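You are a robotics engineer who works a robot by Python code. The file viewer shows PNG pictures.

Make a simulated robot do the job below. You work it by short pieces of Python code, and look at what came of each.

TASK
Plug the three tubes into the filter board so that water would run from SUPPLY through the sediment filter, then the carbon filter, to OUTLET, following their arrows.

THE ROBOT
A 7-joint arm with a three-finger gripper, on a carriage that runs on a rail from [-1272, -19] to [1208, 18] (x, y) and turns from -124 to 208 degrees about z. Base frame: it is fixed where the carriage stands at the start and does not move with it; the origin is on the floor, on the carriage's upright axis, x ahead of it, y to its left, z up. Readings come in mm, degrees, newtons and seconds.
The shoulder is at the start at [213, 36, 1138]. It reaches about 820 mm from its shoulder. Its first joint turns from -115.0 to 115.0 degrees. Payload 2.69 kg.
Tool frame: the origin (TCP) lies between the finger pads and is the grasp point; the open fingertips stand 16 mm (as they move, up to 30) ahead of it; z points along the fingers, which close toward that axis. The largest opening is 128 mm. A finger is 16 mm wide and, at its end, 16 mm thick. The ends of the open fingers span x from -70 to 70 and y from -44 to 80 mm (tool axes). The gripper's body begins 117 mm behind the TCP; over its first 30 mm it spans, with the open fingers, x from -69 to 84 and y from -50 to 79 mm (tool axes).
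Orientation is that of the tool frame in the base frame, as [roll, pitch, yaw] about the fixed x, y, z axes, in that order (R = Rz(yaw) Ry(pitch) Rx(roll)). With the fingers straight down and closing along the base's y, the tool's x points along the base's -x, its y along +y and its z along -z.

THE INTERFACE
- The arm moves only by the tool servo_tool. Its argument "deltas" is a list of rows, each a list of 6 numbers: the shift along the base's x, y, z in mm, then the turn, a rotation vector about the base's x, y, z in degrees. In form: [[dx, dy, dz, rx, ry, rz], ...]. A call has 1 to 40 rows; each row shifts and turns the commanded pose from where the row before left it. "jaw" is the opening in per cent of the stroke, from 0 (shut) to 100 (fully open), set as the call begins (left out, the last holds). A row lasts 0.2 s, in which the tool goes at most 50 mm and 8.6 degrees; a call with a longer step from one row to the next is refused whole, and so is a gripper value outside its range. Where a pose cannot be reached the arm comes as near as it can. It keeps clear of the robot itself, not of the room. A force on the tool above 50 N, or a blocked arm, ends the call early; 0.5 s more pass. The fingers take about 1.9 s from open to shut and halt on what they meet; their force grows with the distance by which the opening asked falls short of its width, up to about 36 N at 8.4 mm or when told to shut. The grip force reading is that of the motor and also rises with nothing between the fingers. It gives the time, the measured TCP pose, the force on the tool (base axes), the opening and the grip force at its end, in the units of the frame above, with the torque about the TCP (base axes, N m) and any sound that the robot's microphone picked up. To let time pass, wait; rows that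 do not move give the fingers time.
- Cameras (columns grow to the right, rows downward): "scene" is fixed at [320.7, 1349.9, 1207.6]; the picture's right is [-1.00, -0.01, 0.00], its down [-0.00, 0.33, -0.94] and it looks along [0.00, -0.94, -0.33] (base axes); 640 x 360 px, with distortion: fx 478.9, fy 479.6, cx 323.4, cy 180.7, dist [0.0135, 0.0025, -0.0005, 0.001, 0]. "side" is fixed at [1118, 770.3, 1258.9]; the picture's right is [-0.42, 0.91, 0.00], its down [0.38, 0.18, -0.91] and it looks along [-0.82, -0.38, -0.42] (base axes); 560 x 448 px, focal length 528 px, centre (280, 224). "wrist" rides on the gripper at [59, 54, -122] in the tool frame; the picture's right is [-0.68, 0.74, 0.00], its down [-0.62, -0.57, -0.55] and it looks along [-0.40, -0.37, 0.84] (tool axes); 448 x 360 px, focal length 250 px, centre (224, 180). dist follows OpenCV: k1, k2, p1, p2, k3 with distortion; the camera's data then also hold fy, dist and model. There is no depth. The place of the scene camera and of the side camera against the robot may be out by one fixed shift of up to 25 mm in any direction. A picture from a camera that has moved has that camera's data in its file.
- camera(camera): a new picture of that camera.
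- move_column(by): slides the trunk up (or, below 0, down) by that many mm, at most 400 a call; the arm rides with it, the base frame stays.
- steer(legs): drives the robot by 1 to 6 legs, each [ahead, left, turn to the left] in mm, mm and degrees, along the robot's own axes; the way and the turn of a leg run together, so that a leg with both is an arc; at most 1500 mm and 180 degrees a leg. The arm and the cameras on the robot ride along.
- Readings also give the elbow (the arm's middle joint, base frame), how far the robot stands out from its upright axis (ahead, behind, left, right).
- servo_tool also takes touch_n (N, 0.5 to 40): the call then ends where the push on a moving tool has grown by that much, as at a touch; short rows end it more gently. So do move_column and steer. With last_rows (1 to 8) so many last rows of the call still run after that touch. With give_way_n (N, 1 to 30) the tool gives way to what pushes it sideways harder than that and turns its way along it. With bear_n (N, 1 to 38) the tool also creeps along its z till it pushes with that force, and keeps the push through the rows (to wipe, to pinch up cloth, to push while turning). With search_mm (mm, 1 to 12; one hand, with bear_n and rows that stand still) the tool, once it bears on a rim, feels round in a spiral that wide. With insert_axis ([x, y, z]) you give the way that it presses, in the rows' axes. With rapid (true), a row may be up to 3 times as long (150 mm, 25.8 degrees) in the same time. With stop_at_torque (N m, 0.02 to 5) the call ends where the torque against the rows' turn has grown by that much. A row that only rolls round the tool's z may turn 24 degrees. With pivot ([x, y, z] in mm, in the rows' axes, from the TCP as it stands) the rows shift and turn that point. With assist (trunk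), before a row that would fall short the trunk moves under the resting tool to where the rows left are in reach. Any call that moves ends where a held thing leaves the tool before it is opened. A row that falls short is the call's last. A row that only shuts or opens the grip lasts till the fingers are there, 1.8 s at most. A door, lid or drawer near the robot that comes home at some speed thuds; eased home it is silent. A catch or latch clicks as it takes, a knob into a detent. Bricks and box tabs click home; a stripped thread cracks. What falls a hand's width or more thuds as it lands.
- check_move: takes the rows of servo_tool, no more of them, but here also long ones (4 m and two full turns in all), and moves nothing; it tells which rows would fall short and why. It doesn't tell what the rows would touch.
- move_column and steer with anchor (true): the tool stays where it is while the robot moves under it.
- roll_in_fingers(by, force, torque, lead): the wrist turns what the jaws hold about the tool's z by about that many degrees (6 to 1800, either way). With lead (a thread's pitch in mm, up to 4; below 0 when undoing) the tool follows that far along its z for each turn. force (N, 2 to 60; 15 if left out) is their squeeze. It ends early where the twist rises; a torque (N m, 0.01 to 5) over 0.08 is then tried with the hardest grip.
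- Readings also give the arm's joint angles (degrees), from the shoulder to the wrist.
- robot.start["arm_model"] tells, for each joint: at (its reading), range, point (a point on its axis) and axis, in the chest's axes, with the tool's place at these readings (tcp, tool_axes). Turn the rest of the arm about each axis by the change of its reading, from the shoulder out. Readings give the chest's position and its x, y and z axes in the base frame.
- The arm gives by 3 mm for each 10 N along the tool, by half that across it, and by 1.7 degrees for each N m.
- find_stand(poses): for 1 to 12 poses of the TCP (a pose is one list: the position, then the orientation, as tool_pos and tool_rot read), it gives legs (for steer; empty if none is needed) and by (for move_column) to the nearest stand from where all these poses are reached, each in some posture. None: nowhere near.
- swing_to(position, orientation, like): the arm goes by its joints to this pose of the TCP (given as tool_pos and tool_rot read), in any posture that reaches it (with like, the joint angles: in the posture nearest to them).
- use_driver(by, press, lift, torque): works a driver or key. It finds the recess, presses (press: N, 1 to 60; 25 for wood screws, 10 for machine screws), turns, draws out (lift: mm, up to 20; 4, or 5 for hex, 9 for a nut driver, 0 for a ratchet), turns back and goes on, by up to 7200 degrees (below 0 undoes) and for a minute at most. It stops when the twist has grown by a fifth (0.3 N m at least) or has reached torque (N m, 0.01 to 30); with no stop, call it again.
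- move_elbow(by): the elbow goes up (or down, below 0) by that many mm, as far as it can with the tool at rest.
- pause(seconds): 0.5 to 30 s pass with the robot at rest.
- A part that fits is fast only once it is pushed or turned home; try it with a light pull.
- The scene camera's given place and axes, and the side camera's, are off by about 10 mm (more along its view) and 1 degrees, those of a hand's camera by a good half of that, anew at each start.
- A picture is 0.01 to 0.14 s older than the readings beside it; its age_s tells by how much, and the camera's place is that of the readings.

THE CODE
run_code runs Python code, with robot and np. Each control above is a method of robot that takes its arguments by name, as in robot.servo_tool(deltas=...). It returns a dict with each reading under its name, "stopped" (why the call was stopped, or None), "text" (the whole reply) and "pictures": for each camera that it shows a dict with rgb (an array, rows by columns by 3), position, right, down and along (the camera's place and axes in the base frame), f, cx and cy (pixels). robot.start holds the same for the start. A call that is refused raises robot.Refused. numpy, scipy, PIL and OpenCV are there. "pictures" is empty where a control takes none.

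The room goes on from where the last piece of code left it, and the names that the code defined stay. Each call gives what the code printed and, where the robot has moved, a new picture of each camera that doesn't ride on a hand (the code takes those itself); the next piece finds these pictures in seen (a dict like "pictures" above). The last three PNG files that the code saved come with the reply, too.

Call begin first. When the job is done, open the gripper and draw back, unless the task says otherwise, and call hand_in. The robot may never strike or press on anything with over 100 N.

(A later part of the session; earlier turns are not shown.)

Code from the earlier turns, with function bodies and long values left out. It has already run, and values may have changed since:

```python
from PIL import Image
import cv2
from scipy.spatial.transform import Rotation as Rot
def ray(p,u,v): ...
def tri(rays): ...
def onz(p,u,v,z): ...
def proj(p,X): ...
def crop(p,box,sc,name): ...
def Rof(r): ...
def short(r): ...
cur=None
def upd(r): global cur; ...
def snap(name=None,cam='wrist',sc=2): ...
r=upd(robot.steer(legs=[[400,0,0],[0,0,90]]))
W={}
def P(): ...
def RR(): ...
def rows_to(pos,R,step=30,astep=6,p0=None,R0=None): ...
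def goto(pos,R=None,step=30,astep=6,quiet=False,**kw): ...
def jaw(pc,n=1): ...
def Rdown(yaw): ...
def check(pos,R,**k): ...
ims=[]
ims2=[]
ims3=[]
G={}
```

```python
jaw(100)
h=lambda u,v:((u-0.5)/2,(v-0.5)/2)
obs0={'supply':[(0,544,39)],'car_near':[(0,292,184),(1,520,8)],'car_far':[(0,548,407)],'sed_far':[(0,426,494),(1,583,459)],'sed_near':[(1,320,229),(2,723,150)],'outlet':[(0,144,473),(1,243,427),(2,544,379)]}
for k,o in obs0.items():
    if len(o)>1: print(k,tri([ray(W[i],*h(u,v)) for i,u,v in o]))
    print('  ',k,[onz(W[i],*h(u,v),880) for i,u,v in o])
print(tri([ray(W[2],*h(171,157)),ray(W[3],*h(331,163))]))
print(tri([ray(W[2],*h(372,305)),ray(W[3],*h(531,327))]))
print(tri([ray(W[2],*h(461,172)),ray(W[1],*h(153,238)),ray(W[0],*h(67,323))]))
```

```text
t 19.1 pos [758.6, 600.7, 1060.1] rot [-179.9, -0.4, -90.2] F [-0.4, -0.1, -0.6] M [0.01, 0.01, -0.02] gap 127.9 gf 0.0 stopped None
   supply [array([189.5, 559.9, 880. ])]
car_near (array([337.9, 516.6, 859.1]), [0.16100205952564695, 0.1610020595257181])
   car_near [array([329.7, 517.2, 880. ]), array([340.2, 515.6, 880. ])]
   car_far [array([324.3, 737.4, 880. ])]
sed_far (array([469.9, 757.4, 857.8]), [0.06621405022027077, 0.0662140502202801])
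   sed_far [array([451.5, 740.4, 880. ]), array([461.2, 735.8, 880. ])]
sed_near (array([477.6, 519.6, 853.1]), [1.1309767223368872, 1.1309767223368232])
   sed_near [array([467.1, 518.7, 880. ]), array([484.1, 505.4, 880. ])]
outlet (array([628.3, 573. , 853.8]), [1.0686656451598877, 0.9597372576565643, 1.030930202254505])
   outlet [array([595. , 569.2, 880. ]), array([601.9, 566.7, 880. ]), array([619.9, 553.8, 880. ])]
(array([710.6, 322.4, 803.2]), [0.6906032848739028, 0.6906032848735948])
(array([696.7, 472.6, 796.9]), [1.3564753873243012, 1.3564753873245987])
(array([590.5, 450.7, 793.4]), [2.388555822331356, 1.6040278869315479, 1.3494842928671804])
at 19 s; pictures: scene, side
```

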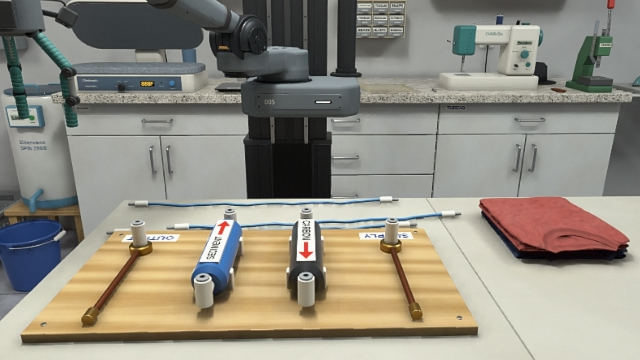

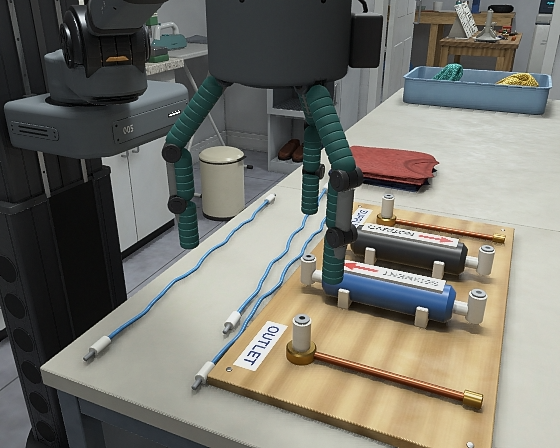

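```python
ports={'outlet':[628,573,856],'sed_far':[470,757,856],'sed_near':[478,519,856],'car_near':[338,516,856],'car_far':[330,752,856],'supply':[188,560,856]}
ports={k:np.array(v,float) for k,v in ports.items()}
V=[]
seq=[('outlet',[-90,-10,-170]),('sed_far',[-170,-90,-10]),('sed_near',[-10,-90,-170]),('car_near',[-170,-90,-10]),('car_far',[-10,-90,-170]),('supply',[-170,-90,-10])]
for k,ys in seq:
    for y in ys:
        r=goto(ports[k]*[1,1,0]+[0,0,925],Rdown(y),quiet=True)
        robot.pause(seconds=0.5);upd(robot.pause(seconds=0.5))
        V.append(snap())
        print(k,y,P(),cur['tool_rot'],cur['joint angles'])
def tile(ims,n):
    ims=list(ims)
    while len(ims)%n: ims.append(np.zeros_like(ims[0]))
    return np.vstack([np.hstack(ims[i:i+n]) for i in range(0,len(ims),n)])
Image.fromarray(tile([v['rgb'] for v in V[:9]],3)).save('a.png')
Image.fromarray(tile([v['rgb'] for v in V[9:]],3)).save('b.png')
```

```text
outlet -90 [626.5 573.7 924.7] [-179.8, 0.1, -89.8] [37.3, -19.9, 42.2, 93.9, -13.6, 50.9, -32.2]
  !! off by 2.1 0.4 None
outlet -10 [629.3 571.3 925.9] [179.9, 0.3, -10.1] [43.7, -27.9, 43.4, 91.2, -13.8, 53.2, -111.2]
  !! off by 4.8 0.5 None
outlet -170 [632.  574.7 926.3] [-179.6, -0.5, -169.7] [25.7, -3.3, 41.9, 94.3, -13.4, 51.6, 42.2]
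  !! off by 16.5 0.4 None
sed_far -170 [479.7 743.4 924.3] [179.8, 0.2, -170.3] [4.0, 2.0, 79.4, 12.9, -33.5, 105.8, 39.6]
  !! off by 14.7 62.8 None
sed_far -90 [478.3 745.3 923.7] [179.3, 0.3, -152.8] [2.1, 4.3, 76.7, 18.3, -31.4, 101.6, 23.6]
  !! off by 12.5 113.1 None
sed_far -10 [476.2 746.1 924.2] [179.3, 0.5, -123.1] [6.3, -1.2, 77.9, 15.2, -32.3, 104.0, -6.0]
  !! off by 4.1 0.5 None
sed_near -10 [477.9 515.5 926. ] [-179.9, 0.4, -10.1] [-50.8, 79.6, 41.3, 95.5, -12.6, 50.3, -123.5]
  !! off by 2.0 0.2 None
sed_near -90 [477.2 517.6 923.3] [-179.9, -0.1, -90.0] [-55.6, 84.0, 43.6, 89.8, -14.6, 54.5, -44.1]
  !! off by 2.5 0.2 None
sed_near -170 [479.6 520.8 925. ] [179.8, -0.1, -169.9] [-57.2, 85.9, 43.5, 87.1, -15.1, 57.5, 34.3]
car_near -170 [338.  515.1 925.5] [-179.8, 0.0, -170.1] [-69.4, 80.4, 40.3, 94.9, -13.9, 52.5, 53.8]
  !! off by 2.2 0.1 None
car_near -90 [337.2 517.5 926.4] [179.9, 0.1, -90.2] [-64.6, 75.2, 38.7, 99.1, -12.7, 49.0, -24.7]
  !! off by 3.2 0.3 None
car_near -10 [338.2 514.4 922.2] [-179.9, -0.2, -10.1] [-57.8, 67.5, 35.7, 105.7, -11.9, 44.6, -102.4]
  !! off by 11.9 0.2 None
car_far -10 [333.2 740.4 925.4] [179.9, 0.1, -10.0] [-6.0, -1.1, 76.5, 16.0, -33.4, 106.0, -107.9]
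  !! off by 6.7 26.0 None
car_far -90 [328.9 745.4 924.7] [-179.7, 0.6, -64.0] [-8.0, 1.1, 77.9, 12.8, -34.5, 107.5, -54.8]
  !! off by 5.8 70.4 None
car_far -170 [331.5 746.3 924.5] [-179.9, 1.0, -99.5] [-8.4, 1.6, 76.3, 15.8, -33.6, 105.3, -18.3]
supply -170 [187.  559.3 925.9] [179.9, 0.0, -169.9] [-31.2, 9.7, 36.2, 101.7, -12.8, 48.7, 87.3]
supply -90 [188.  561.5 924.6] [-179.7, -0.2, -90.1] [-20.7, -5.3, 36.9, 100.9, -13.2, 49.4, 12.0]
  !! off by 2.6 0.4 None
supply -10 [189.3 559.4 922.8] [179.7, 0.1, -9.9] [-10.8, -18.8, 37.5, 99.8, -12.8, 50.1, -65.2]
at 88 s; pictures: scene, side, a.png, b.png
```

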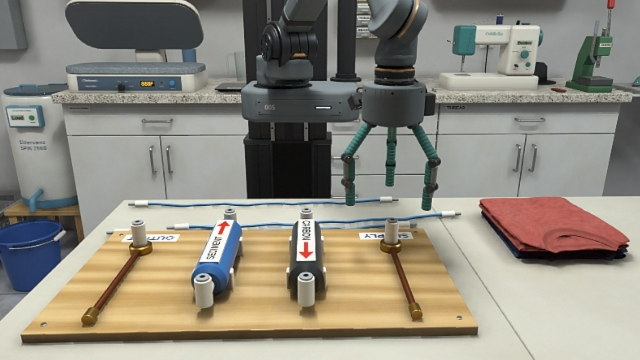

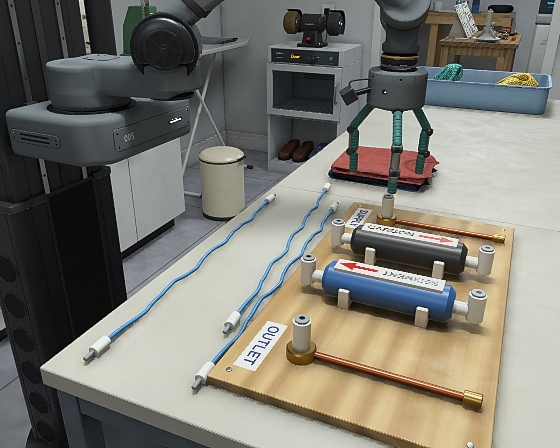

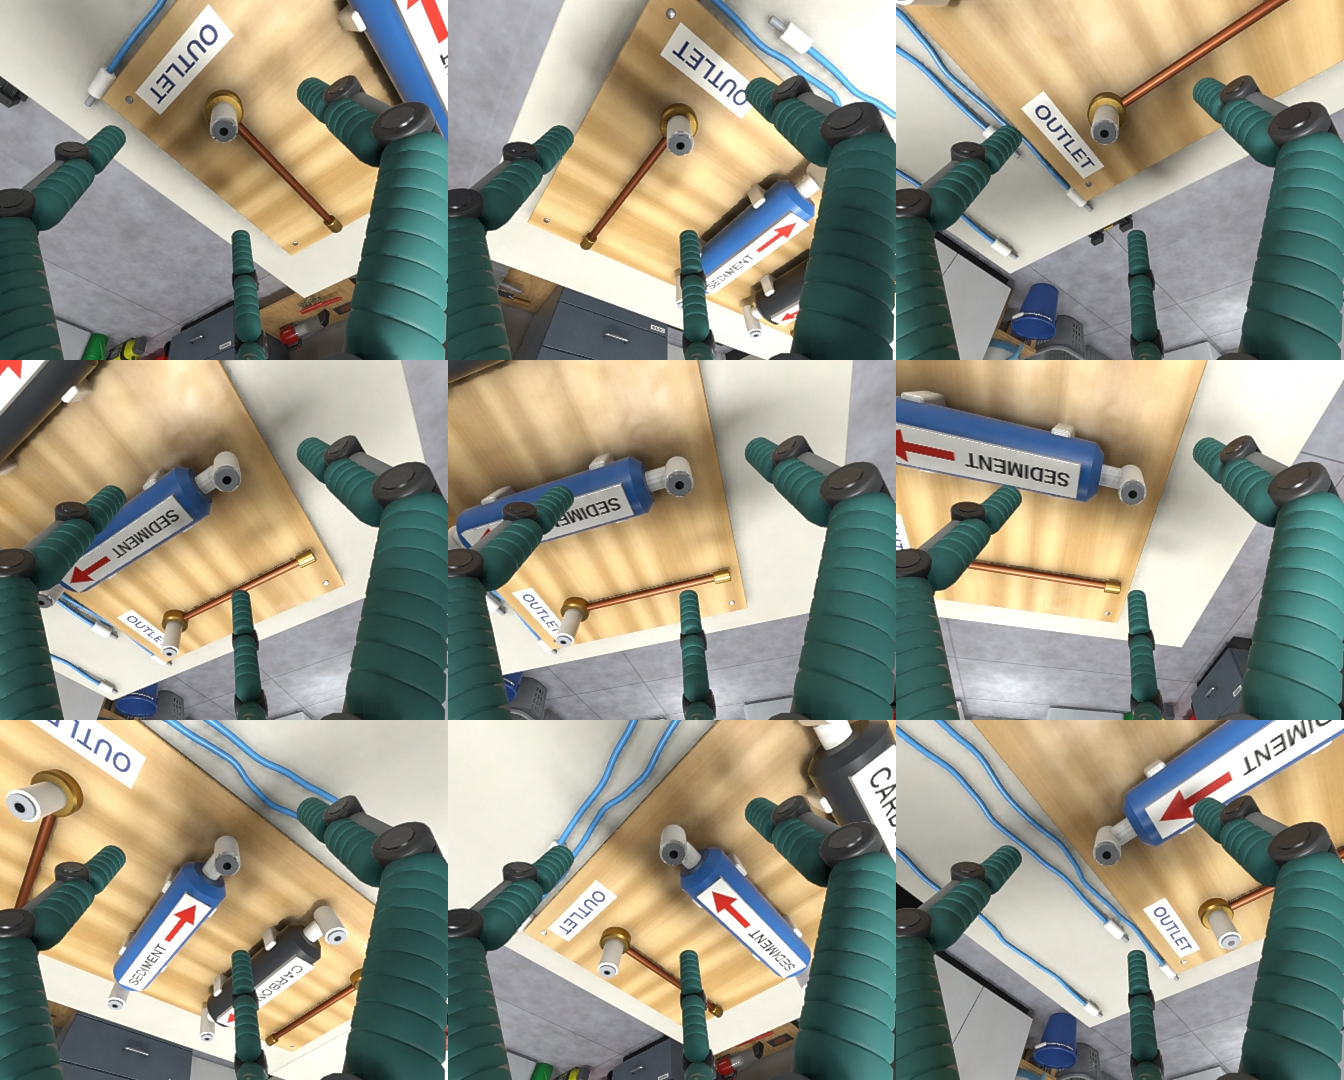

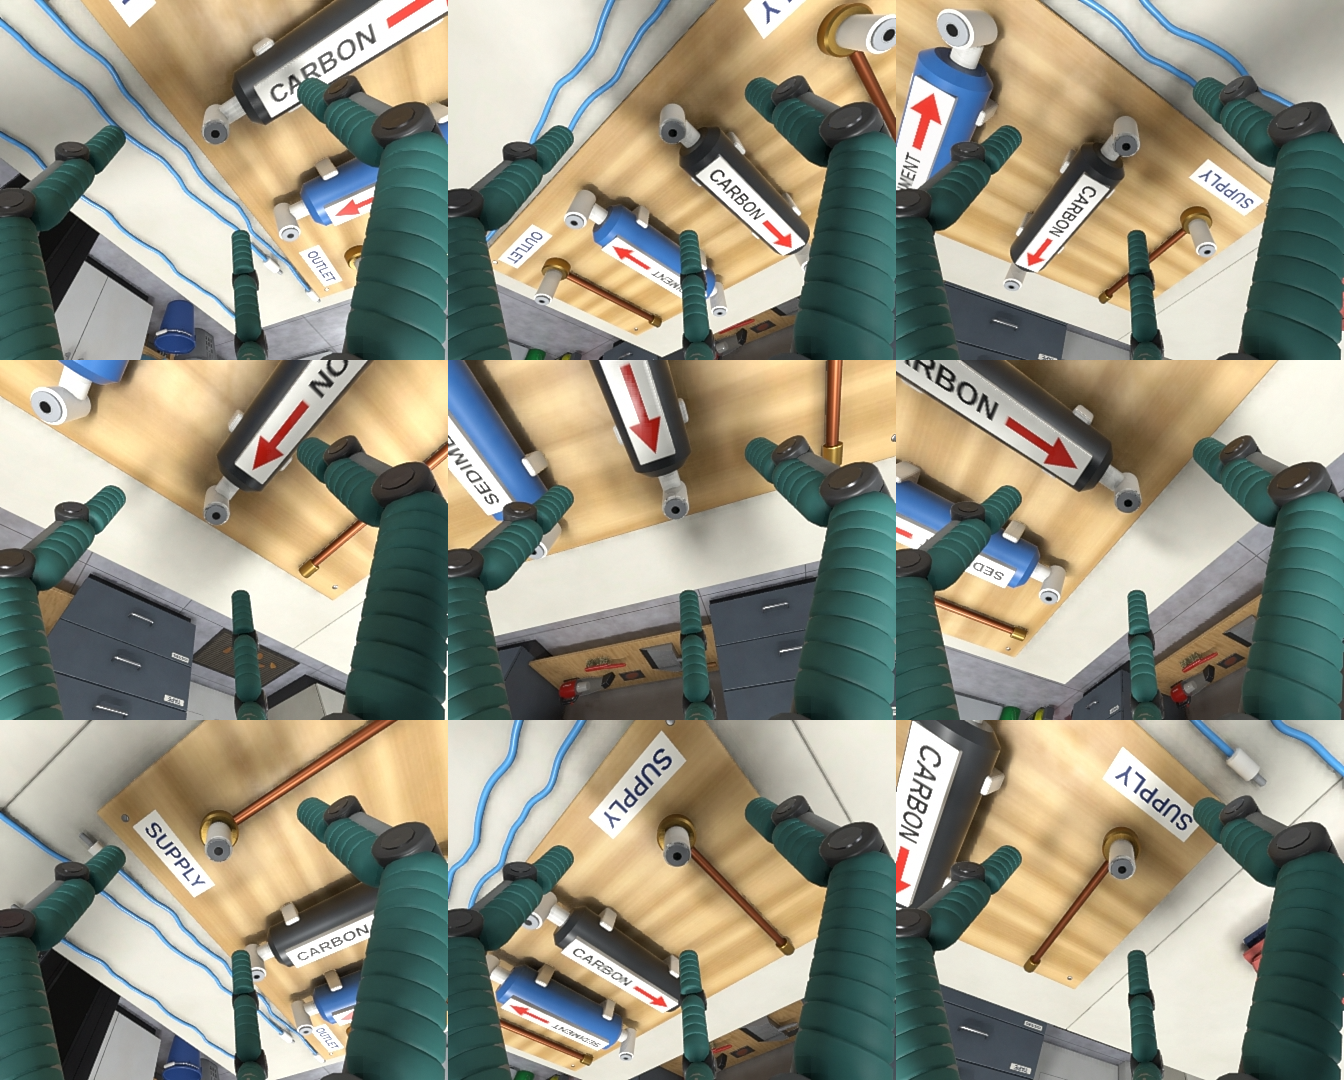

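```python
from scipy.optimize import least_squares
from scipy import ndimage as ndi
def find_dark(p,uv,rad=12):
    g=p['rgb'].astype(float).mean(2)
    u,v=np.round(uv).astype(int)
    if u<6 or v<6 or u>g.shape[1]-6 or v>g.shape[0]-6: return None
    a=ndi.gaussian_filter(g,1.3)-ndi.gaussian_filter(g,3.5)
    u0,v0=max(u-rad,0),max(v-rad,0)
    sub=a[v0:v+rad+1,u0:u+rad+1]
    iv,iu=np.unravel_index(sub.argmin(),sub.shape);iu+=u0;iv+=v0
    return refine_dark(g,iu,iv)
def refine_dark(g,iu,iv,r=6):
    u0,v0=max(iu-r,0),max(iv-r,0)
    sub=g[v0:iv+r+1,u0:iu+r+1]
    lo=ndi.gaussian_filter(g,0.7)[iv,iu];hi=np.percentile(sub,55)
    th=(lo+hi)/2
    lab,n=ndi.label(sub<th);m=lab==lab[iv-v0,iu-u0]
    m2=ndi.binary_dilation(m)
    w=np.clip((hi-sub)/(hi-lo),0,1)*m2
    yy,xx=np.mgrid[:sub.shape[0],:sub.shape[1]]
    return np.array([(w*xx).sum()/w.sum()+u0,(w*yy).sum()/w.sum()+v0]),int(m.sum()),hi-lo
man={0:{'outlet':(224,131)},1:{'outlet':(680,145),'sed_far':(755,333)},2:{'outlet':(1104,133)},
3:{'sed_far':(227,477),'outlet':(170,651)},4:{'sed_far':(679,485),'outlet':(564,641)},5:{'sed_far':(1132,494)},
6:{'sed_near':(227,859),'outlet':(20,807),'car_near':(337,937),'sed_far':(116,1003)},7:{'sed_near':(673,852),'outlet':(607,971)},8:{'sed_near':(1107,855),'outlet':(1231,943)},
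9:{'car_near':(215,133),'sed_near':(289,233)},10:{'car_near':(672,132),'sed_near':(575,219),'outlet':(542,299),'sed_far':(719,311),'supply':(886,35)},11:{'car_near':(1126,146),'sed_near':(955,31),'supply':(1207,250),'car_far':(1011,285)},
12:{'car_far':(216,515),'sed_far':(45,407)},13:{'car_far':(675,510)},14:{'car_far':(1129,503),'sed_far':(1048,597)},
15:{'supply':(218,851),'car_near':(257,974)},16:{'supply':(677,856),'sed_far':(626,1056)},17:{'supply':(1121,870)}}
OBS=[];th=[]
for i,d in man.items():
    for k,(u,v) in d.items():
        f=find_dark(V[i],(u%448,v%360),3)
        OBS.append((V[i],k,f[0]))
for i,d in {0:{'supply':(544,39),'car_near':(292,184),'car_far':(548,407),'sed_far':(426,494)},1:{'sed_near':(320,229),'sed_far':(583,459),'outlet':(243,427)},2:{'sed_near':(723,150),'outlet':(544,379)}}.items():
    for k,uv in d.items(): OBS.append((W[i],k,find_dark(W[i],h(*uv),2)[0]))
def Rc(p): return np.array([p['right'],p['down'],p['along']]).T
names=list(ports)
def corr(p,x):
    q=dict(p);R0=Rc(p);R1=R0@Rot.from_rotvec(x[3:6],degrees=True).as_matrix()
    q['position']=p['position']+R0@x[:3];q['right'],q['down'],q['along']=R1.T
    q['cx']=p['cx']-0.5;q['cy']=p['cy']-0.5
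    return q
def res(x):
    out=[]
    for p,k,uv in OBS:
        j=names.index(k);out+=list(proj(corr(p,x),x[6+3*j:9+3*j])-uv)
    return np.array(out)
x0=np.r_[np.zeros(6),np.concatenate([ports[k] for k in names])]
so=least_squares(res,x0,loss='soft_l1',f_scale=0.7)
np.set_printoptions(precision=2,suppress=True)
CAL=so.x[:6];print(CAL);print(so.x[6:].reshape(-1,3),names);print(res(so.x).reshape(-1,2).T, res(so.x).std())
for v in V[:18:3]: print(v['tR'].T@(v['position']-v['tp']), (v['tR'].T@Rc(v)).ravel().round(3))
```

```text
[  2.25 -12.04   6.97  -0.    -0.1    0.59]
[[620.64 568.8  844.98]
 [468.6  756.3  844.62]
 [471.63 516.31 844.22]
 [331.43 513.91 844.1 ]
 [328.16 755.6  842.86]
 [180.59 562.13 843.79]] ['outlet', 'sed_far', 'sed_near', 'car_near', 'car_far', 'supply']
[[ -0.21   0.05 -71.79  -1.28  -0.17  -0.24   0.36   0.79  -1.15  -0.44
   -0.07   0.2   -0.36  -1.52  -0.76   1.46   0.8    0.35   0.03   0.11
    0.21  -0.05  -0.22   0.72   0.13   0.1   -0.45  -0.06   1.38   4.18
   -0.58   0.43  -0.95  -0.23  -0.7    0.85   0.46  -0.23  -0.12   0.61
    0.37  -0.05  -1.18  -1.18  -0.71   0.57   1.1 ]
 [  0.19  -1.22 -29.59   0.18  -0.44  -0.88   1.    -0.2   -1.06   9.01
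    1.15  -1.03   0.4   -1.39  -0.7   -0.11  -0.3   -0.04  -0.63   0.35
    0.57   1.28   1.26   0.06   0.1   -0.38  -0.12  -0.32  -0.01   0.94
   -0.09   0.94   1.34   0.54   0.5   -0.81  -0.    -1.22   0.66  -0.03
   -0.23   0.11  -0.14   0.05   0.1   -0.35   0.02]] 8.04522395810342
[  59.1    52.68 -121.19] [-0.68 -0.62 -0.41  0.74 -0.57 -0.37 -0.   -0.55  0.84]
[  57.45   52.33 -123.32] [-0.68 -0.62 -0.4   0.74 -0.57 -0.37 -0.   -0.55  0.84]
[  59.57   53.83 -120.91] [-0.68 -0.61 -0.4   0.73 -0.57 -0.37 -0.   -0.55  0.84]
[  58.23   53.89 -122.39] [-0.67 -0.62 -0.4   0.74 -0.56 -0.37  0.   -0.55  0.84]
[  59.94   52.87 -122.01] [-0.68 -0.62 -0.4   0.74 -0.56 -0.37  0.   -0.55  0.84]
[  57.72   53.66 -121.31] [-0.67 -0.62 -0.41  0.74 -0.56 -0.37 -0.   -0.55  0.84]
at 88 s; pictures: none, as the robot has not moved
```

```python
OBS=[o for i,o in enumerate(OBS) if i not in (2,9,29)]
so=least_squares(res,x0,loss='soft_l1',f_scale=0.7);print('cam pose',res(so.x).std())
allv=V+[W[i] for i in range(4)]
T=np.array([v['tR'].T@(v['position']-v['tp']) for v in allv]);print(T.mean(0),T.std(0))
RM=Rot.from_matrix([v['tR'].T@Rc(v) for v in allv]);Rm=RM.mean();print(Rm.as_matrix().round(4),(RM*Rm.inv()).as_rotvec(degrees=True).std(0))
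def viatool(p):
    q=dict(p);q['position']=p['tp']+p['tR']@T.mean(0);q['right'],q['down'],q['along']=(p['tR']@Rm.as_matrix()).T;return q
O1=OBS;OBS=[(viatool(p),k,uv) for p,k,uv in O1]
so2=least_squares(res,x0,loss='soft_l1',f_scale=0.7);print('tool pose',res(so2.x).std());OBS=O1
def Rlean(az,tilt,spin=0):
    # hand body lies toward azimuth az from the tip; tilt from vertical; tool +y (finger 1) on the lower side
    b=np.array([np.cos(np.radians(az)),np.sin(np.radians(az)),0]);t=np.radians(tilt)
    z=-b*np.sin(t)+np.array([0,0,-1])*np.cos(t)
    y=b*np.cos(t)+np.array([0,0,-1])*np.sin(t)
    return np.array([np.cross(y,z),y,z]).T@Rot.from_euler('z',spin,degrees=True).as_matrix()
def Rpick(az,tilt):
    # stem points to azimuth az; hand leans back over the tube; finger 1 in front and above
    return Rlean(az+180,tilt,180)
def eul(R): return [float(x) for x in Rot.from_matrix(R).as_euler('xyz',degrees=True)]
def fs(*ps):
    r=robot.find_stand(poses=[[float(x) for x in p]+eul(R) for p,R in ps]);return r['text']
for n,p,R in [('pick+',[700,322,825],Rpick(0,45)),('pick-',[160,300,825],Rpick(180,45)),('sup',[181,562,900],Rlean(240,45)),('sedfar',[469,756,900],Rlean(-35,45)),('carfar',[328,756,900],Rlean(215,45)),('out',[621,569,900],Rlean(-50,45)),('carn',[331,514,900],Rlean(180,45)),('sedn',[472,516,900],Rlean(0,45))]:
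    print(n,fs((p,R)))
```

```text
cam pose 0.6469449378685378
[  58.96   53.17 -121.67] [1.   0.67 0.86]
[[-0.68 -0.62 -0.4 ]
 [ 0.74 -0.57 -0.37]
 [-0.   -0.55  0.84]] [0.08 0.08 0.1 ]
tool pose 0.7024498161641928
pick+ legs: []
by: 0.0
pick- legs: []
by: 100.0
sup legs: []
by: 0.0
sedfar legs: [[6.0, -164.0, 0.0]]
by: 0.0
carfar legs: [[-4.3, 108.9, 0.0]]
by: 0.0
out legs: []
by: 0.0
carn legs: []
by: 0.0
sedn legs: []
by: 0.0
at 88 s; pictures: scene, side
```

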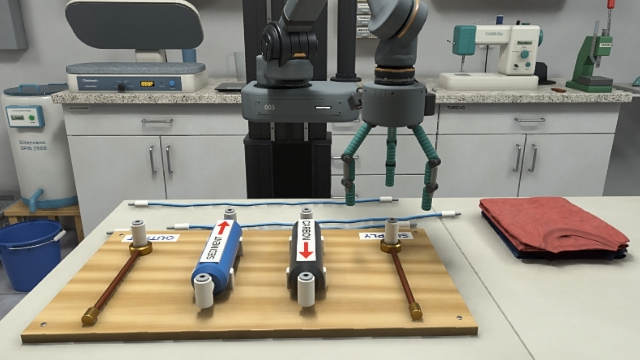

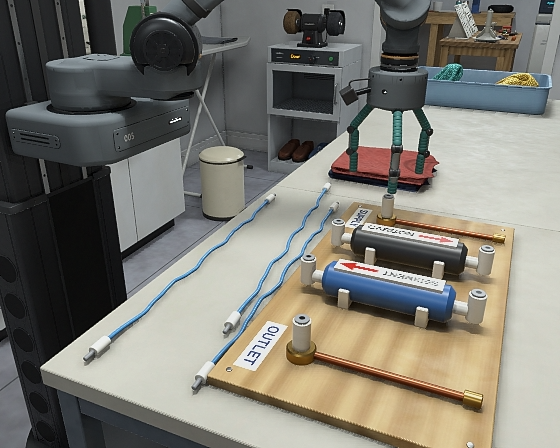

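```python
goto([200,560,980],quiet=True);jaw(20)
V2=[]
for pos,R in [([150,560,945],Rlean(200,45)),([290,500,945],Rlean(180,45)),([300,700,945],Rlean(215,45)),([440,500,945],Rlean(180,45,-60)),([580,540,945],Rlean(200,40,-60))]:
    c=robot.check_move(deltas=[list(map(float,x)) for x in rows_to(pos,R)]);print(c['text'])
    goto(pos,R);upd(robot.pause(seconds=0.5));print(cur['joint angles'],cur['elbow'])
    V2.append(snap())
Image.fromarray(tile([v['rgb'] for v in V2],3)).save('a.png')
```

```text
t 90.4 pos [200.0, 560.5, 981.2] rot [179.7, 0.1, -9.9] F [0.4, 1.1, -0.2] M [-0.01, -0.01, -0.04] gap 25.6 gf 0.3 stopped None
every row is in reach
t 93.5 pos [150.2, 560.7, 944.8] rot [-134.8, 0.2, -70.0] F [0.0, -0.8, 0.7] M [0.01, 0.02, 0.0] gap 25.6 gf 0.1 stopped None
[-38.3, -11.6, 57.3, 76.7, -66.7, 90.0, 22.7] [108.0, 363.1, 1275.9]
every row is in reach
t 95.6 pos [291.5, 500.5, 942.4] rot [-134.9, -0.2, -90.1] F [0.3, -0.2, -0.6] M [0.01, -0.04, -0.01] gap 25.6 gf 0.0 stopped None
  !! off by 3.0 0.2 None
[-28.1, -11.7, 46.4, 103.8, -59.3, 79.2, 42.3] [182.7, 386.1, 1325.4]
every row is in reach
t 97.9 pos [299.2, 702.1, 947.4] rot [-135.3, -0.2, -54.8] F [0.3, 0.0, 0.5] M [0.01, 0.01, 0.02] gap 25.6 gf 0.1 stopped None
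  !! off by 3.3 0.4 None
[-20.6, -10.0, 52.5, 86.8, -77.0, 63.4, 19.5] [225.5, 429.0, 1301.0]
every row is in reach
t 100.6 pos [443.3, 499.1, 945.3] rot [-153.5, -37.7, -39.4] F [0.7, -1.0, 0.1] M [-0.01, -0.01, 0.02] gap 25.6 gf 0.0 stopped None
  !! off by 3.4 0.2 None
[-14.1, -10.1, 38.3, 125.2, -70.9, 62.3, -5.9] [284.3, 408.8, 1357.8]
every row is in reach
t 102.5 pos [579.6, 540.5, 945.2] rot [-157.3, -33.4, -16.5] F [0.1, -0.2, 0.9] M [0.0, 0.01, -0.03] gap 25.6 gf 0.0 stopped None
[8.3, -12.5, 30.7, 137.6, -104.6, 43.8, 0.5] [415.6, 398.6, 1381.7]
at 103 s; pictures: scene, side, a.png
```

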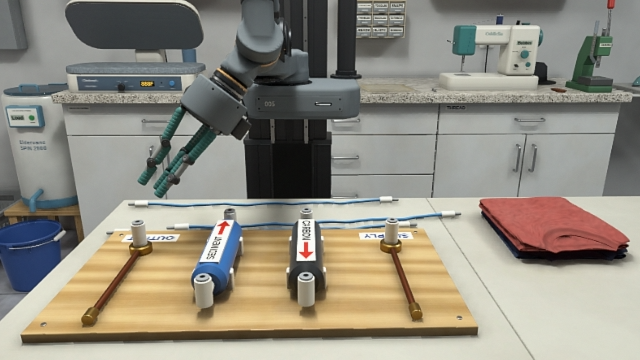

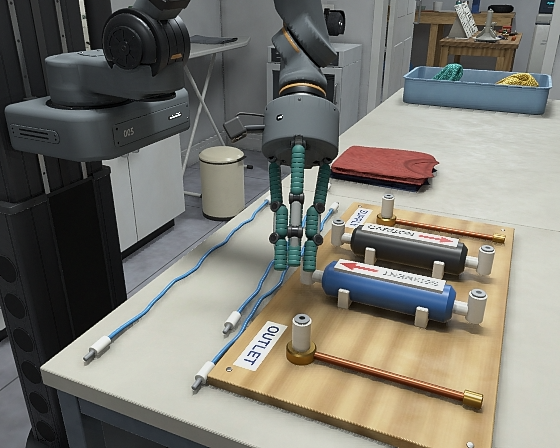

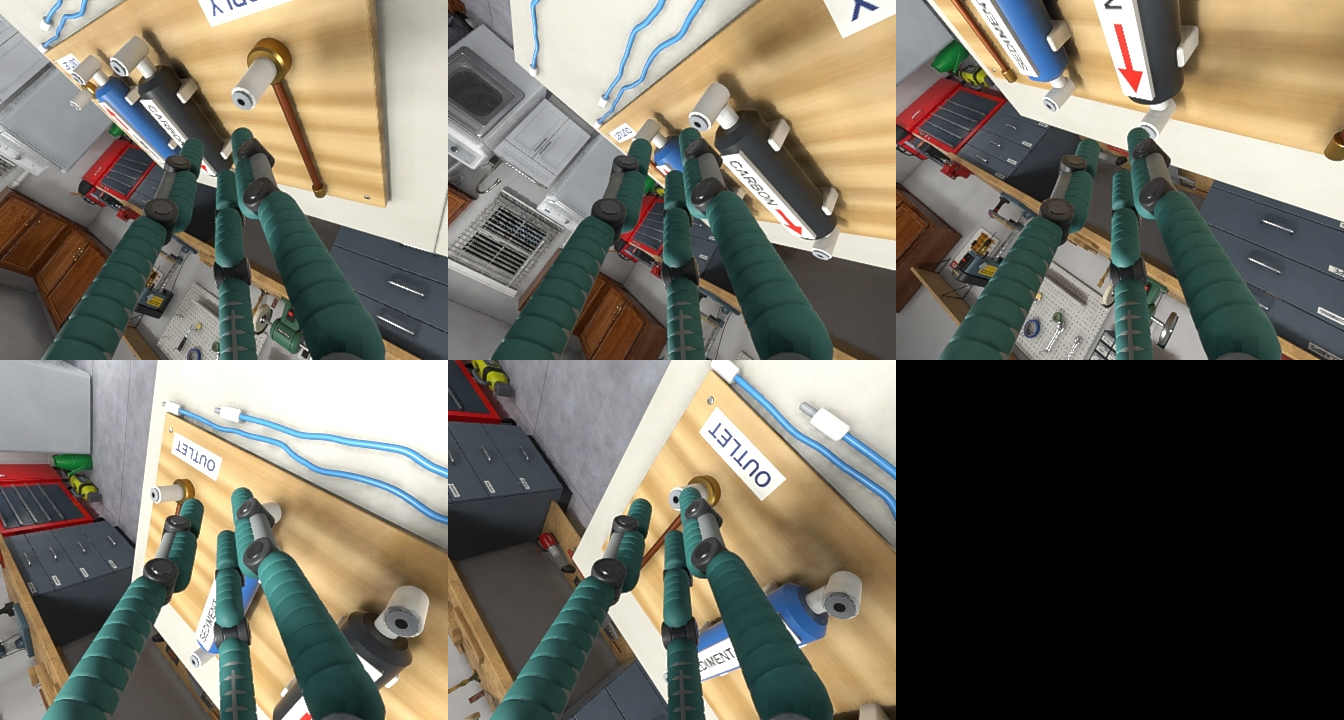

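```python
TM=np.array([59,53.3,-121.7]);RMm=Rm.as_matrix()
def avg(p):
    q=dict(p);q['position']=(p['position']+p['tp']+p['tR']@TM)/2
    q['right'],q['down'],q['along']=Rot.from_matrix([Rc(p),p['tR']@RMm]).mean().as_matrix().T
    return q
man2={0:{'supply':(241,101),'car_near':(118,70)},1:{'car_near':(698,122),'car_far':(821,255)},2:{'sed_far':(1051,105)},3:{'outlet':(155,495),'car_near':(401,624),'sed_far':(196,662)},4:{'outlet':(675,499),'sed_near':(842,606)}}
O2=[]
for i,d in man2.items():
    for k,(u,v) in d.items():
        f=find_dark(V2[i],(u%448,v%360),2);O2.append((V2[i],k,f[0]));print(k,f)
OBS=[(avg(p),k,uv) for p,k,uv in O1+O2]
so=least_squares(res,x0,loss='soft_l1',f_scale=0.7)
CAL=so.x[:6];print(CAL);print(so.x[6:].reshape(-1,3),names);print(res(so.x).reshape(-1,2).T, res(so.x).std())
ports={k:so.x[6+3*j:9+3*j] for j,k in enumerate(names)}
def C(p): return corr(avg(p),CAL)
def zoom(p,c,r=30,sc=10):
    u,v=int(c[0]),int(c[1])
    im=Image.fromarray(p['rgb']).crop((u-r,v-r,u+r,v+r)).resize((2*r*sc,2*r*sc),Image.BICUBIC)
    return np.array(im)
Image.fromarray(tile([zoom(V2[4],(378,60),35,8),zoom(V[1],(344,34),35,8),zoom(W[3],(163,85),35,8),zoom(V2[3],(401,255),35,8),zoom(V[17],(347,46),35,8),zoom(W[2],(228,90),35,8)],3)).save('a.png')
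```

```text
supply (array([240.7, 101.7]), 32, np.float64(158.82134639096572))
car_near (array([116.61,  68.92]), 14, np.float64(110.43005360058433))
car_near (array([249.02, 124.19]), 24, np.float64(162.1284335237683))
car_far (array([374.16, 252.95]), 23, np.float64(29.445645972919635))
sed_far (array([152.24, 105.99]), 13, np.float64(119.84736869632029))
outlet (array([152.82, 134.63]), 12, np.float64(167.99842013061172))
car_near (array([401.56, 263.89]), 85, np.float64(73.41897842797513))
sed_far (array([192.99, 301.75]), 11, np.float64(113.79948756106414))
outlet (array([227.51, 139.36]), 32, np.float64(164.36614550315338))
sed_near (array([391.87, 247.23]), 72, np.float64(70.95156048287421))
[  2.24   2.61 -15.81  -0.    -0.03   0.63]
[[620.55 568.78 871.83]
 [467.67 756.83 871.71]
 [470.64 516.12 871.82]
 [330.59 514.29 872.19]
 [327.76 756.37 868.26]
 [180.35 562.24 871.98]] ['outlet', 'sed_far', 'sed_near', 'car_near', 'car_far', 'supply']
[[-0.69 -0.41 -0.82 -0.11 -0.16  0.21 -0.01 -0.34  0.49  0.38 -0.13 -0.21
  -0.05  0.15  0.37  0.18 -0.22  0.38  0.25  0.1   0.03 -0.06 -0.31 -0.66
  -0.59 -0.31  0.17 -0.57  1.2  -0.14  0.48  0.01  0.44  0.47  0.81 -0.3
   0.4   0.25  0.13 -0.89 -0.86 -0.83  0.47  0.31  0.09  0.27 -0.2  -1.21
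   0.08  0.54  0.08  0.42  0.1  -0.02]
 [ 0.47 -1.46 -0.2  -0.47 -0.4   0.41  0.24 -0.64  0.53  0.1   0.37 -0.35
   0.12 -0.06 -0.12  0.04 -0.44  0.15 -0.18  0.46  0.16 -0.06  1.4   0.12
   0.8  -0.65  0.2  -0.12 -0.19  0.65  1.19  0.69 -0.22 -0.07  0.38  0.17
  -0.34 -1.01 -0.18 -0.52  0.08  0.01  0.37  0.88 -0.95 -0.29 -0.2   0.72
   0.26 -0.43 -1.77 -0.71  0.37  0.04]] 0.5228749160125072
at 103 s; pictures: a.png
```

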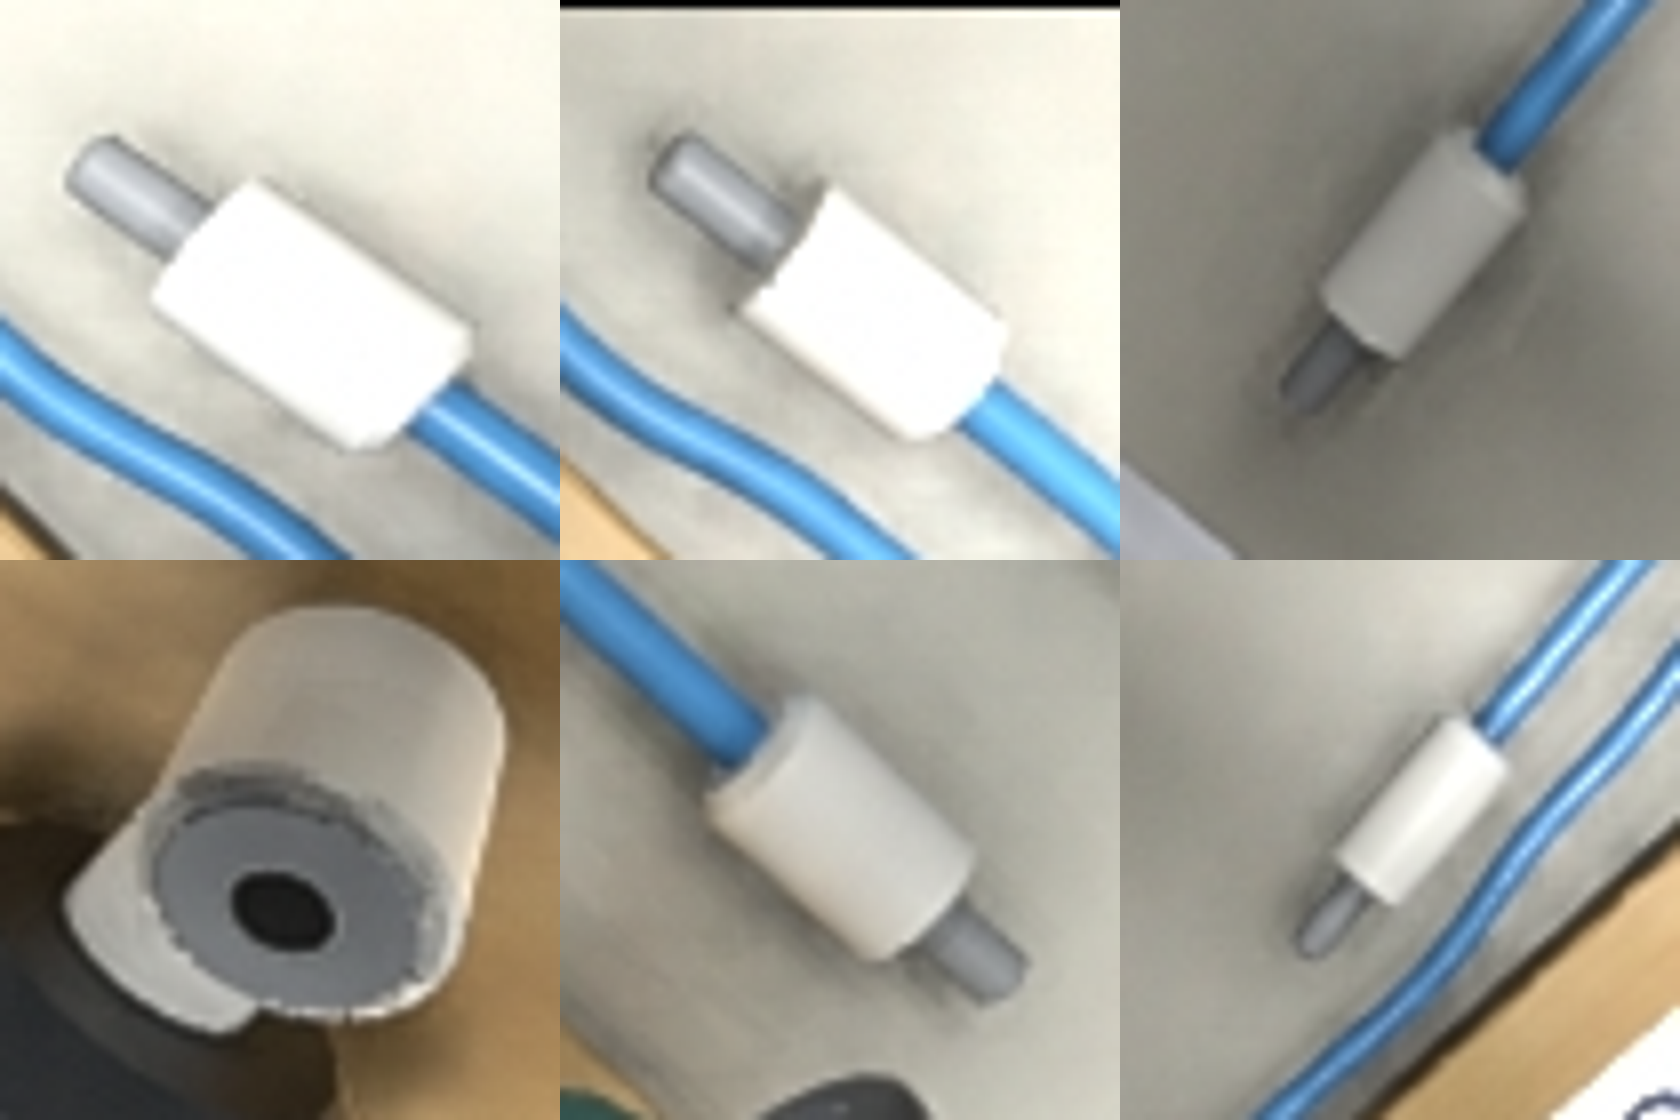

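```python
OBS=[(avg(p),k,uv) for p,k,uv in O1+O2[:3]+O2[4:]]
def res2(x,usef=False):
    out=[]
    for p,k,uv in OBS:
        j=names.index(k);q=corr(p,x)
        if usef:q['f']=p['f']*(1+x[-1]/100)
        out+=list(proj(q,[x[7+2*j],x[8+2*j],x[6]])-uv)
    return np.array(out)
x1=np.r_[CAL,872,np.concatenate([ports[k][:2] for k in names]),0]
for uf in (True,False):
    so=least_squares(res2,x1,loss='soft_l1',f_scale=0.7,args=(uf,));print(so.x,res2(so.x,uf).std())
    J=so.jac[:,:-1] if not uf else so.jac;print('sd',np.sqrt(np.diag(np.linalg.inv(J.T@J)))*0.55)
CAL=so.x[:6];ports={k:np.array([so.x[7+2*j],so.x[8+2*j],so.x[6]]) for j,k in enumerate(names)}
def toolcam():
    p=dict(position=TM.copy(),right=RMm[:,0],down=RMm[:,1],along=RMm[:,2],f=249.5,cx=224.,cy=180.)
    return corr(p,CAL)
TC=toolcam();print(TC)
def circ(c,ax,r,n=40):
    ax=np.array(ax,float);ax/=np.linalg.norm(ax);e1=np.cross(ax,[0.3,0.5,0.81]);e1/=np.linalg.norm(e1);e2=np.cross(ax,e1)
    t=np.linspace(0,2*np.pi,n);return np.array(c)+r*(np.outer(np.cos(t),e1)+np.outer(np.sin(t),e2))
def overlay(rgb,cam,curves,box,sc,col=(255,0,0)):
    im=np.array(Image.fromarray(rgb).crop(box).resize(((box[2]-box[0])*sc,(box[3]-box[1])*sc),Image.BICUBIC))
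    for cu in curves:
        q=np.array([(proj(cam,X)+0.5-box[:2])*sc-0.5 for X in cu])
        cv2.polylines(im,[np.round(q*16).astype(np.int32)],False,col,1,cv2.LINE_AA,4)
    return im
def fing(gap,zt):
    r=gap/2+8;return [circ([r*np.cos(a),r*np.sin(a),z],[0,0,1],8) for a in np.radians([90,210,330]) for z in (zt,zt-15)]
a=overlay(V2[0]['rgb'],TC,fing(25.6,28),(160,110,290,230),6)
b=overlay(G[50][0]['rgb'],TC,fing(64,29),(140,90,320,230),5)
c=overlay(W[3]['rgb'],TC,fing(128.2,16),(60,60,360,290),4)
Image.fromarray(a).save('a.png');Image.fromarray(b).save('b.png');Image.fromarray(c).save('c.png')
```

```text
[  2.21   2.74 -15.52  -0.01  -0.04   0.59 872.16 620.54 568.79 467.6
 756.78 470.6  516.1  330.64 514.24 327.53 754.49 180.38 562.19  -0.26] 0.5330484017283994
sd [0.41 0.43 0.79 0.08 0.09 0.06 0.37 0.22 0.23 0.28 0.26 0.2  0.21 0.24
 0.22 0.37 0.35 0.25 0.28 0.36]
[  2.26   2.62 -16.02  -0.03  -0.05   0.59 872.1  620.56 568.8  467.59
 756.78 470.63 516.08 330.63 514.25 327.54 754.48 180.38 562.19   0.  ] 0.5340864858904354
sd [0.41 0.39 0.33 0.07 0.09 0.06 0.36 0.22 0.23 0.28 0.26 0.19 0.2  0.24
 0.22 0.37 0.35 0.25 0.28]
{'position': array([  62.34,   59.43, -136.53]), 'right': array([-0.68,  0.73, -0.01]), 'down': array([-0.61, -0.57, -0.55]), 'along': array([-0.4 , -0.37,  0.84]), 'f': 249.5, 'cx': 223.5, 'cy': 179.5}
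at 103 s; pictures: a.png, b.png, c.png
```

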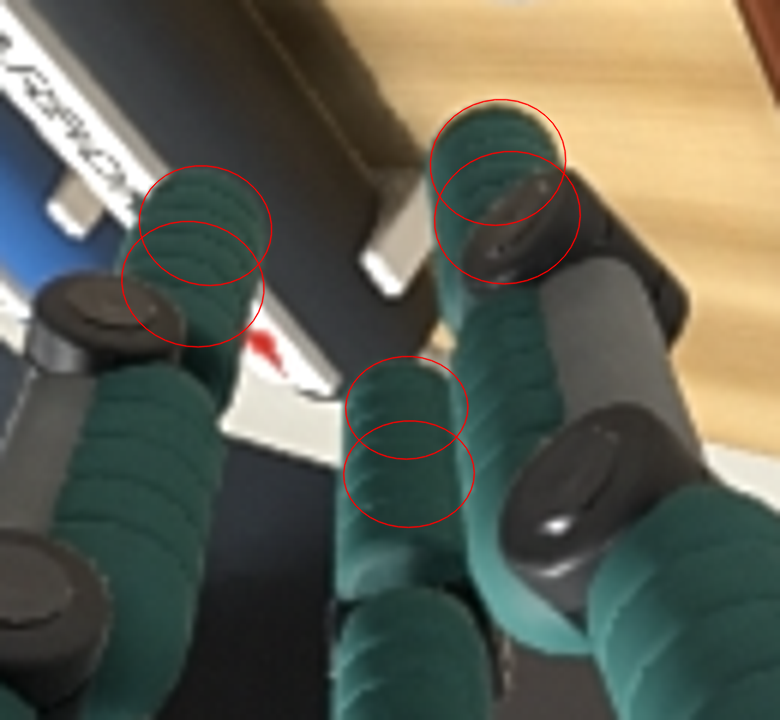

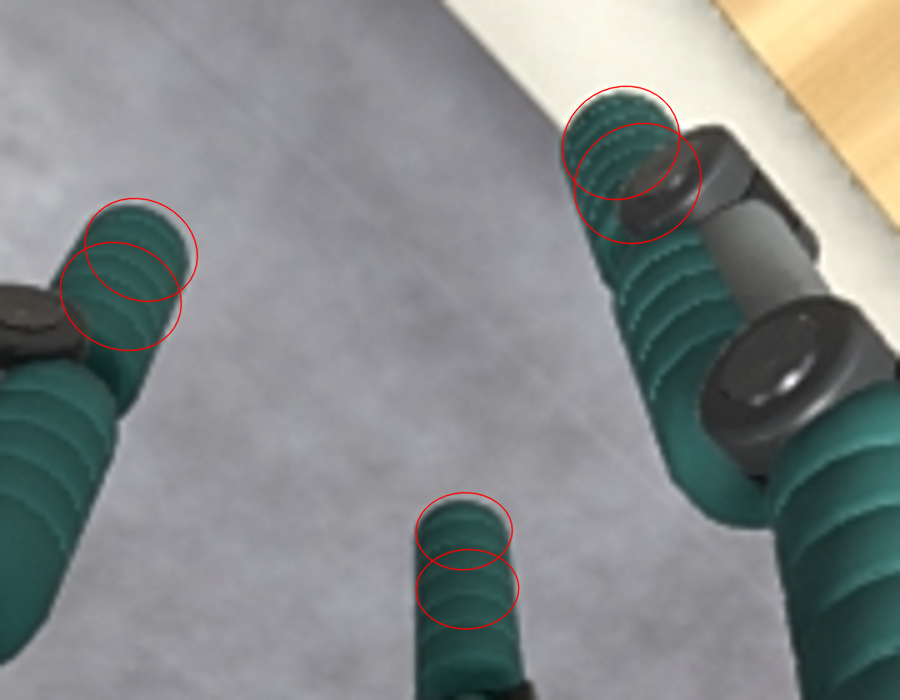

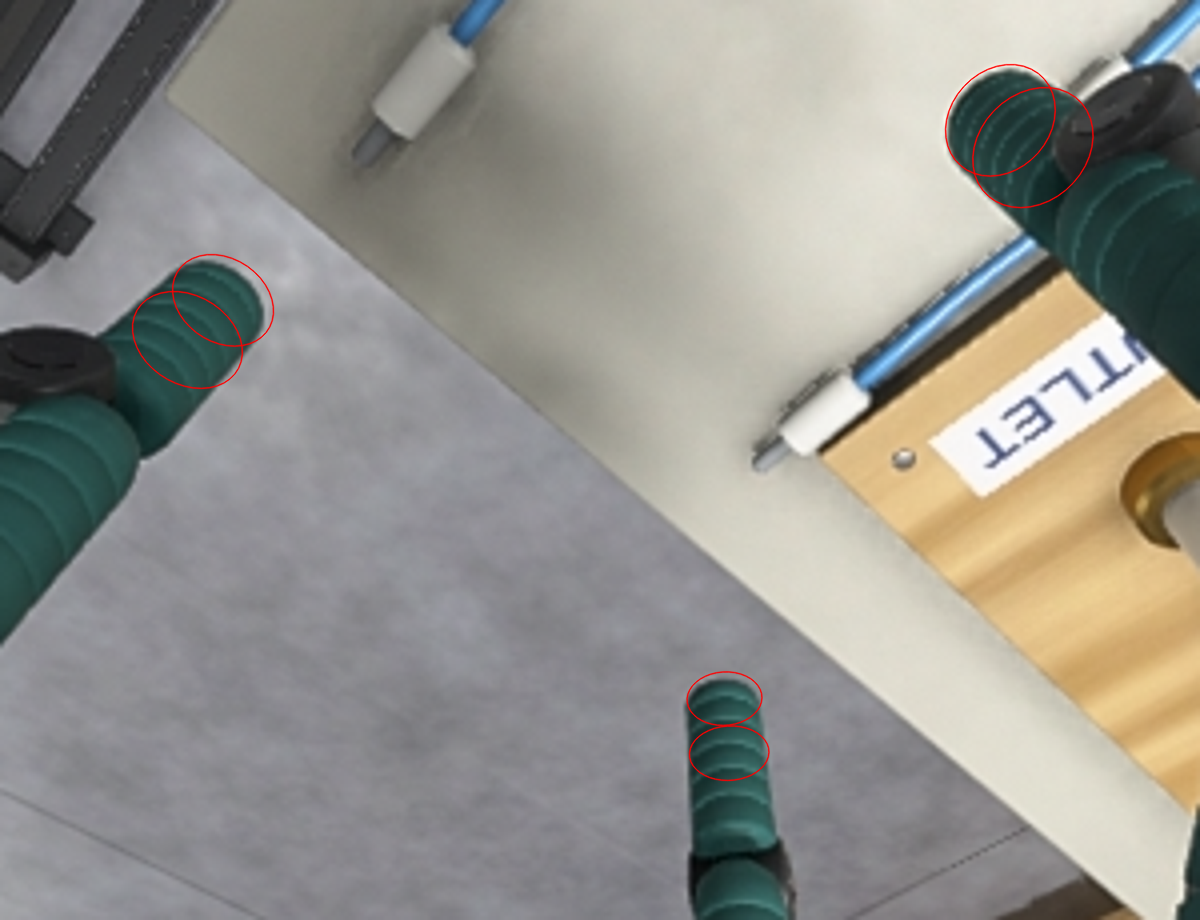

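```python
def zp(c,r,sc,X,Y): return (c[0]-r+(X+0.5)/sc-0.5,c[1]-r+(Y+0.5)/sc-0.5)
A=lambda X,Y:ray(C(V2[4]),*zp((378,60),35,8,X,Y));B=lambda X,Y:ray(C(V[1]),*zp((344,34),35,8,X,Y));Cc=lambda X,Y:ray(C(W[2]),*zp((228,90),35,8,X,Y))
tip=tri([A(88,163),B(115,160),Cc(188,388)]);fr=tri([A(203,240),B(228,250),Cc(248,318)]);re=tri([A(420,392),B(405,390),Cc(358,182)])
print(tip,fr,re,np.linalg.norm(tip[0]-fr[0]),np.linalg.norm(re[0]-fr[0]))
zc=fr[0][2]
def oz(r,z): return r[0]+r[1]*(z-r[0][2])/r[1][2]
def width(r1,r2,X): return np.linalg.norm(X-r1[0])*np.arccos(r1[1]@r2[1])
print('sleeve',width(A(251,180),A(152,297),fr[0]),width(B(272,187),B(181,313),fr[0]),'stem',width(A(150,160),A(110,220),fr[0]))
E=lambda X,Y:ray(C(V2[3]),*zp((401,255),35,8,X,Y-560))
print('hole',np.linalg.norm(oz(E(232,895),872)-oz(E(335,928),872)),'collar',np.linalg.norm(oz(E(152,860),872)-oz(E(420,960),872)))
# ortho map from all wrist views
def ortho(p,z,x0=0,x1=820,y0=240,y1=640,sc=2):
    xs=np.arange(x0,x1,1/sc);ys=np.arange(y1,y0,-1/sc);X,Y=np.meshgrid(xs,ys)
    q=np.stack([X,Y,np.full_like(X,z)],-1)-p['position'];d=q@p['along'];d=np.where(d>1,d,np.nan)
    u=p['cx']+p['f']*(q@p['right'])/d;v=p['cy']+p.get('fy',p['f'])*(q@p['down'])/d
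    return cv2.remap(p['rgb'],np.nan_to_num(u,nan=-9).astype('f4'),np.nan_to_num(v,nan=-9).astype('f4'),cv2.INTER_CUBIC)
def grid(im,x0,x1,y0,y1,sc,st=50):
    im=im.copy()
    for x in range(int(np.ceil(x0/st))*st,int(x1),st):
        u=int((x-x0)*sc);cv2.line(im,(u,0),(u,8),(255,0,0),1);cv2.putText(im,str(x),(u+2,20),0,0.4,(255,0,0))
        for y in range(int(np.ceil(y0/st))*st,int(y1),st): cv2.circle(im,(u,int((y1-y)*sc)),1,(255,0,0),-1)
    for y in range(int(np.ceil(y0/st))*st,int(y1),st): cv2.putText(im,str(y),(2,int((y1-y)*sc)),0,0.4,(255,0,0))
    return im
def omap(p,z,x0=0,x1=820,y0=240,y1=640,sc=2,st=50): return grid(ortho(p,z,x0,x1,y0,y1,sc),x0,x1,y0,y1,sc,st)
goto([560,420,1050],Rdown(-137+0));jaw(100);M1=snap()
goto([300,430,1050],Rdown(-180));upd(robot.pause(seconds=0.5));M2=snap()
goto([150,430,1050],Rdown(-180));upd(robot.pause(seconds=0.5));M3=snap()
Image.fromarray(omap(C(M1),zc)).save('a.png');Image.fromarray(omap(C(M2),zc)).save('b.png');Image.fromarray(omap(C(M3),zc,-100,720)).save('c.png')
```

```text
(array([609.96, 450.74, 808.  ]), [0.7293350038481234, 1.0055886933991336, 0.7706017949940092]) (array([594.65, 448.9 , 810.34]), [0.9032323051385865, 1.4942603150846532, 0.8944070002285324]) (array([568.16, 445.62, 810.59]), [0.8217033077261839, 1.7276873390450556, 1.1430383414459486]) 15.596544909907568 26.695166419506148
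sleeve 12.700494187956817 13.483911029652873 stem 6.067322442310219
hole 7.202077154297451 collar 18.958619576226624
t 107.7 pos [560.8, 419.5, 1050.5] rot [-180.0, -0.1, -137.5] F [0.5, -0.3, 0.1] M [0.06, 0.0, -0.01] gap 25.6 gf 0.0 stopped None
t 109.3 pos [561.1, 419.8, 1050.4] rot [-179.9, -0.2, -137.1] F [0.6, 0.3, 0.3] M [0.01, -0.01, -0.01] gap 127.6 gf 0.0 stopped None
t 111.6 pos [296.8, 430.1, 1049.5] rot [180.0, 0.2, 179.7] F [0.3, 0.0, -0.3] M [0.01, -0.02, 0.0] gap 127.6 gf 0.0 stopped None
  !! off by 3.2 0.4 None
t 113.6 pos [151.1, 426.2, 1049.6] rot [179.8, -0.1, 179.9] F [-0.6, -0.8, 0.5] M [0.03, 0.04, 0.06] gap 127.6 gf 0.1 stopped None
  !! off by 4.0 0.2 None
at 114 s; pictures: scene, side, a.png, b.png, c.png
```

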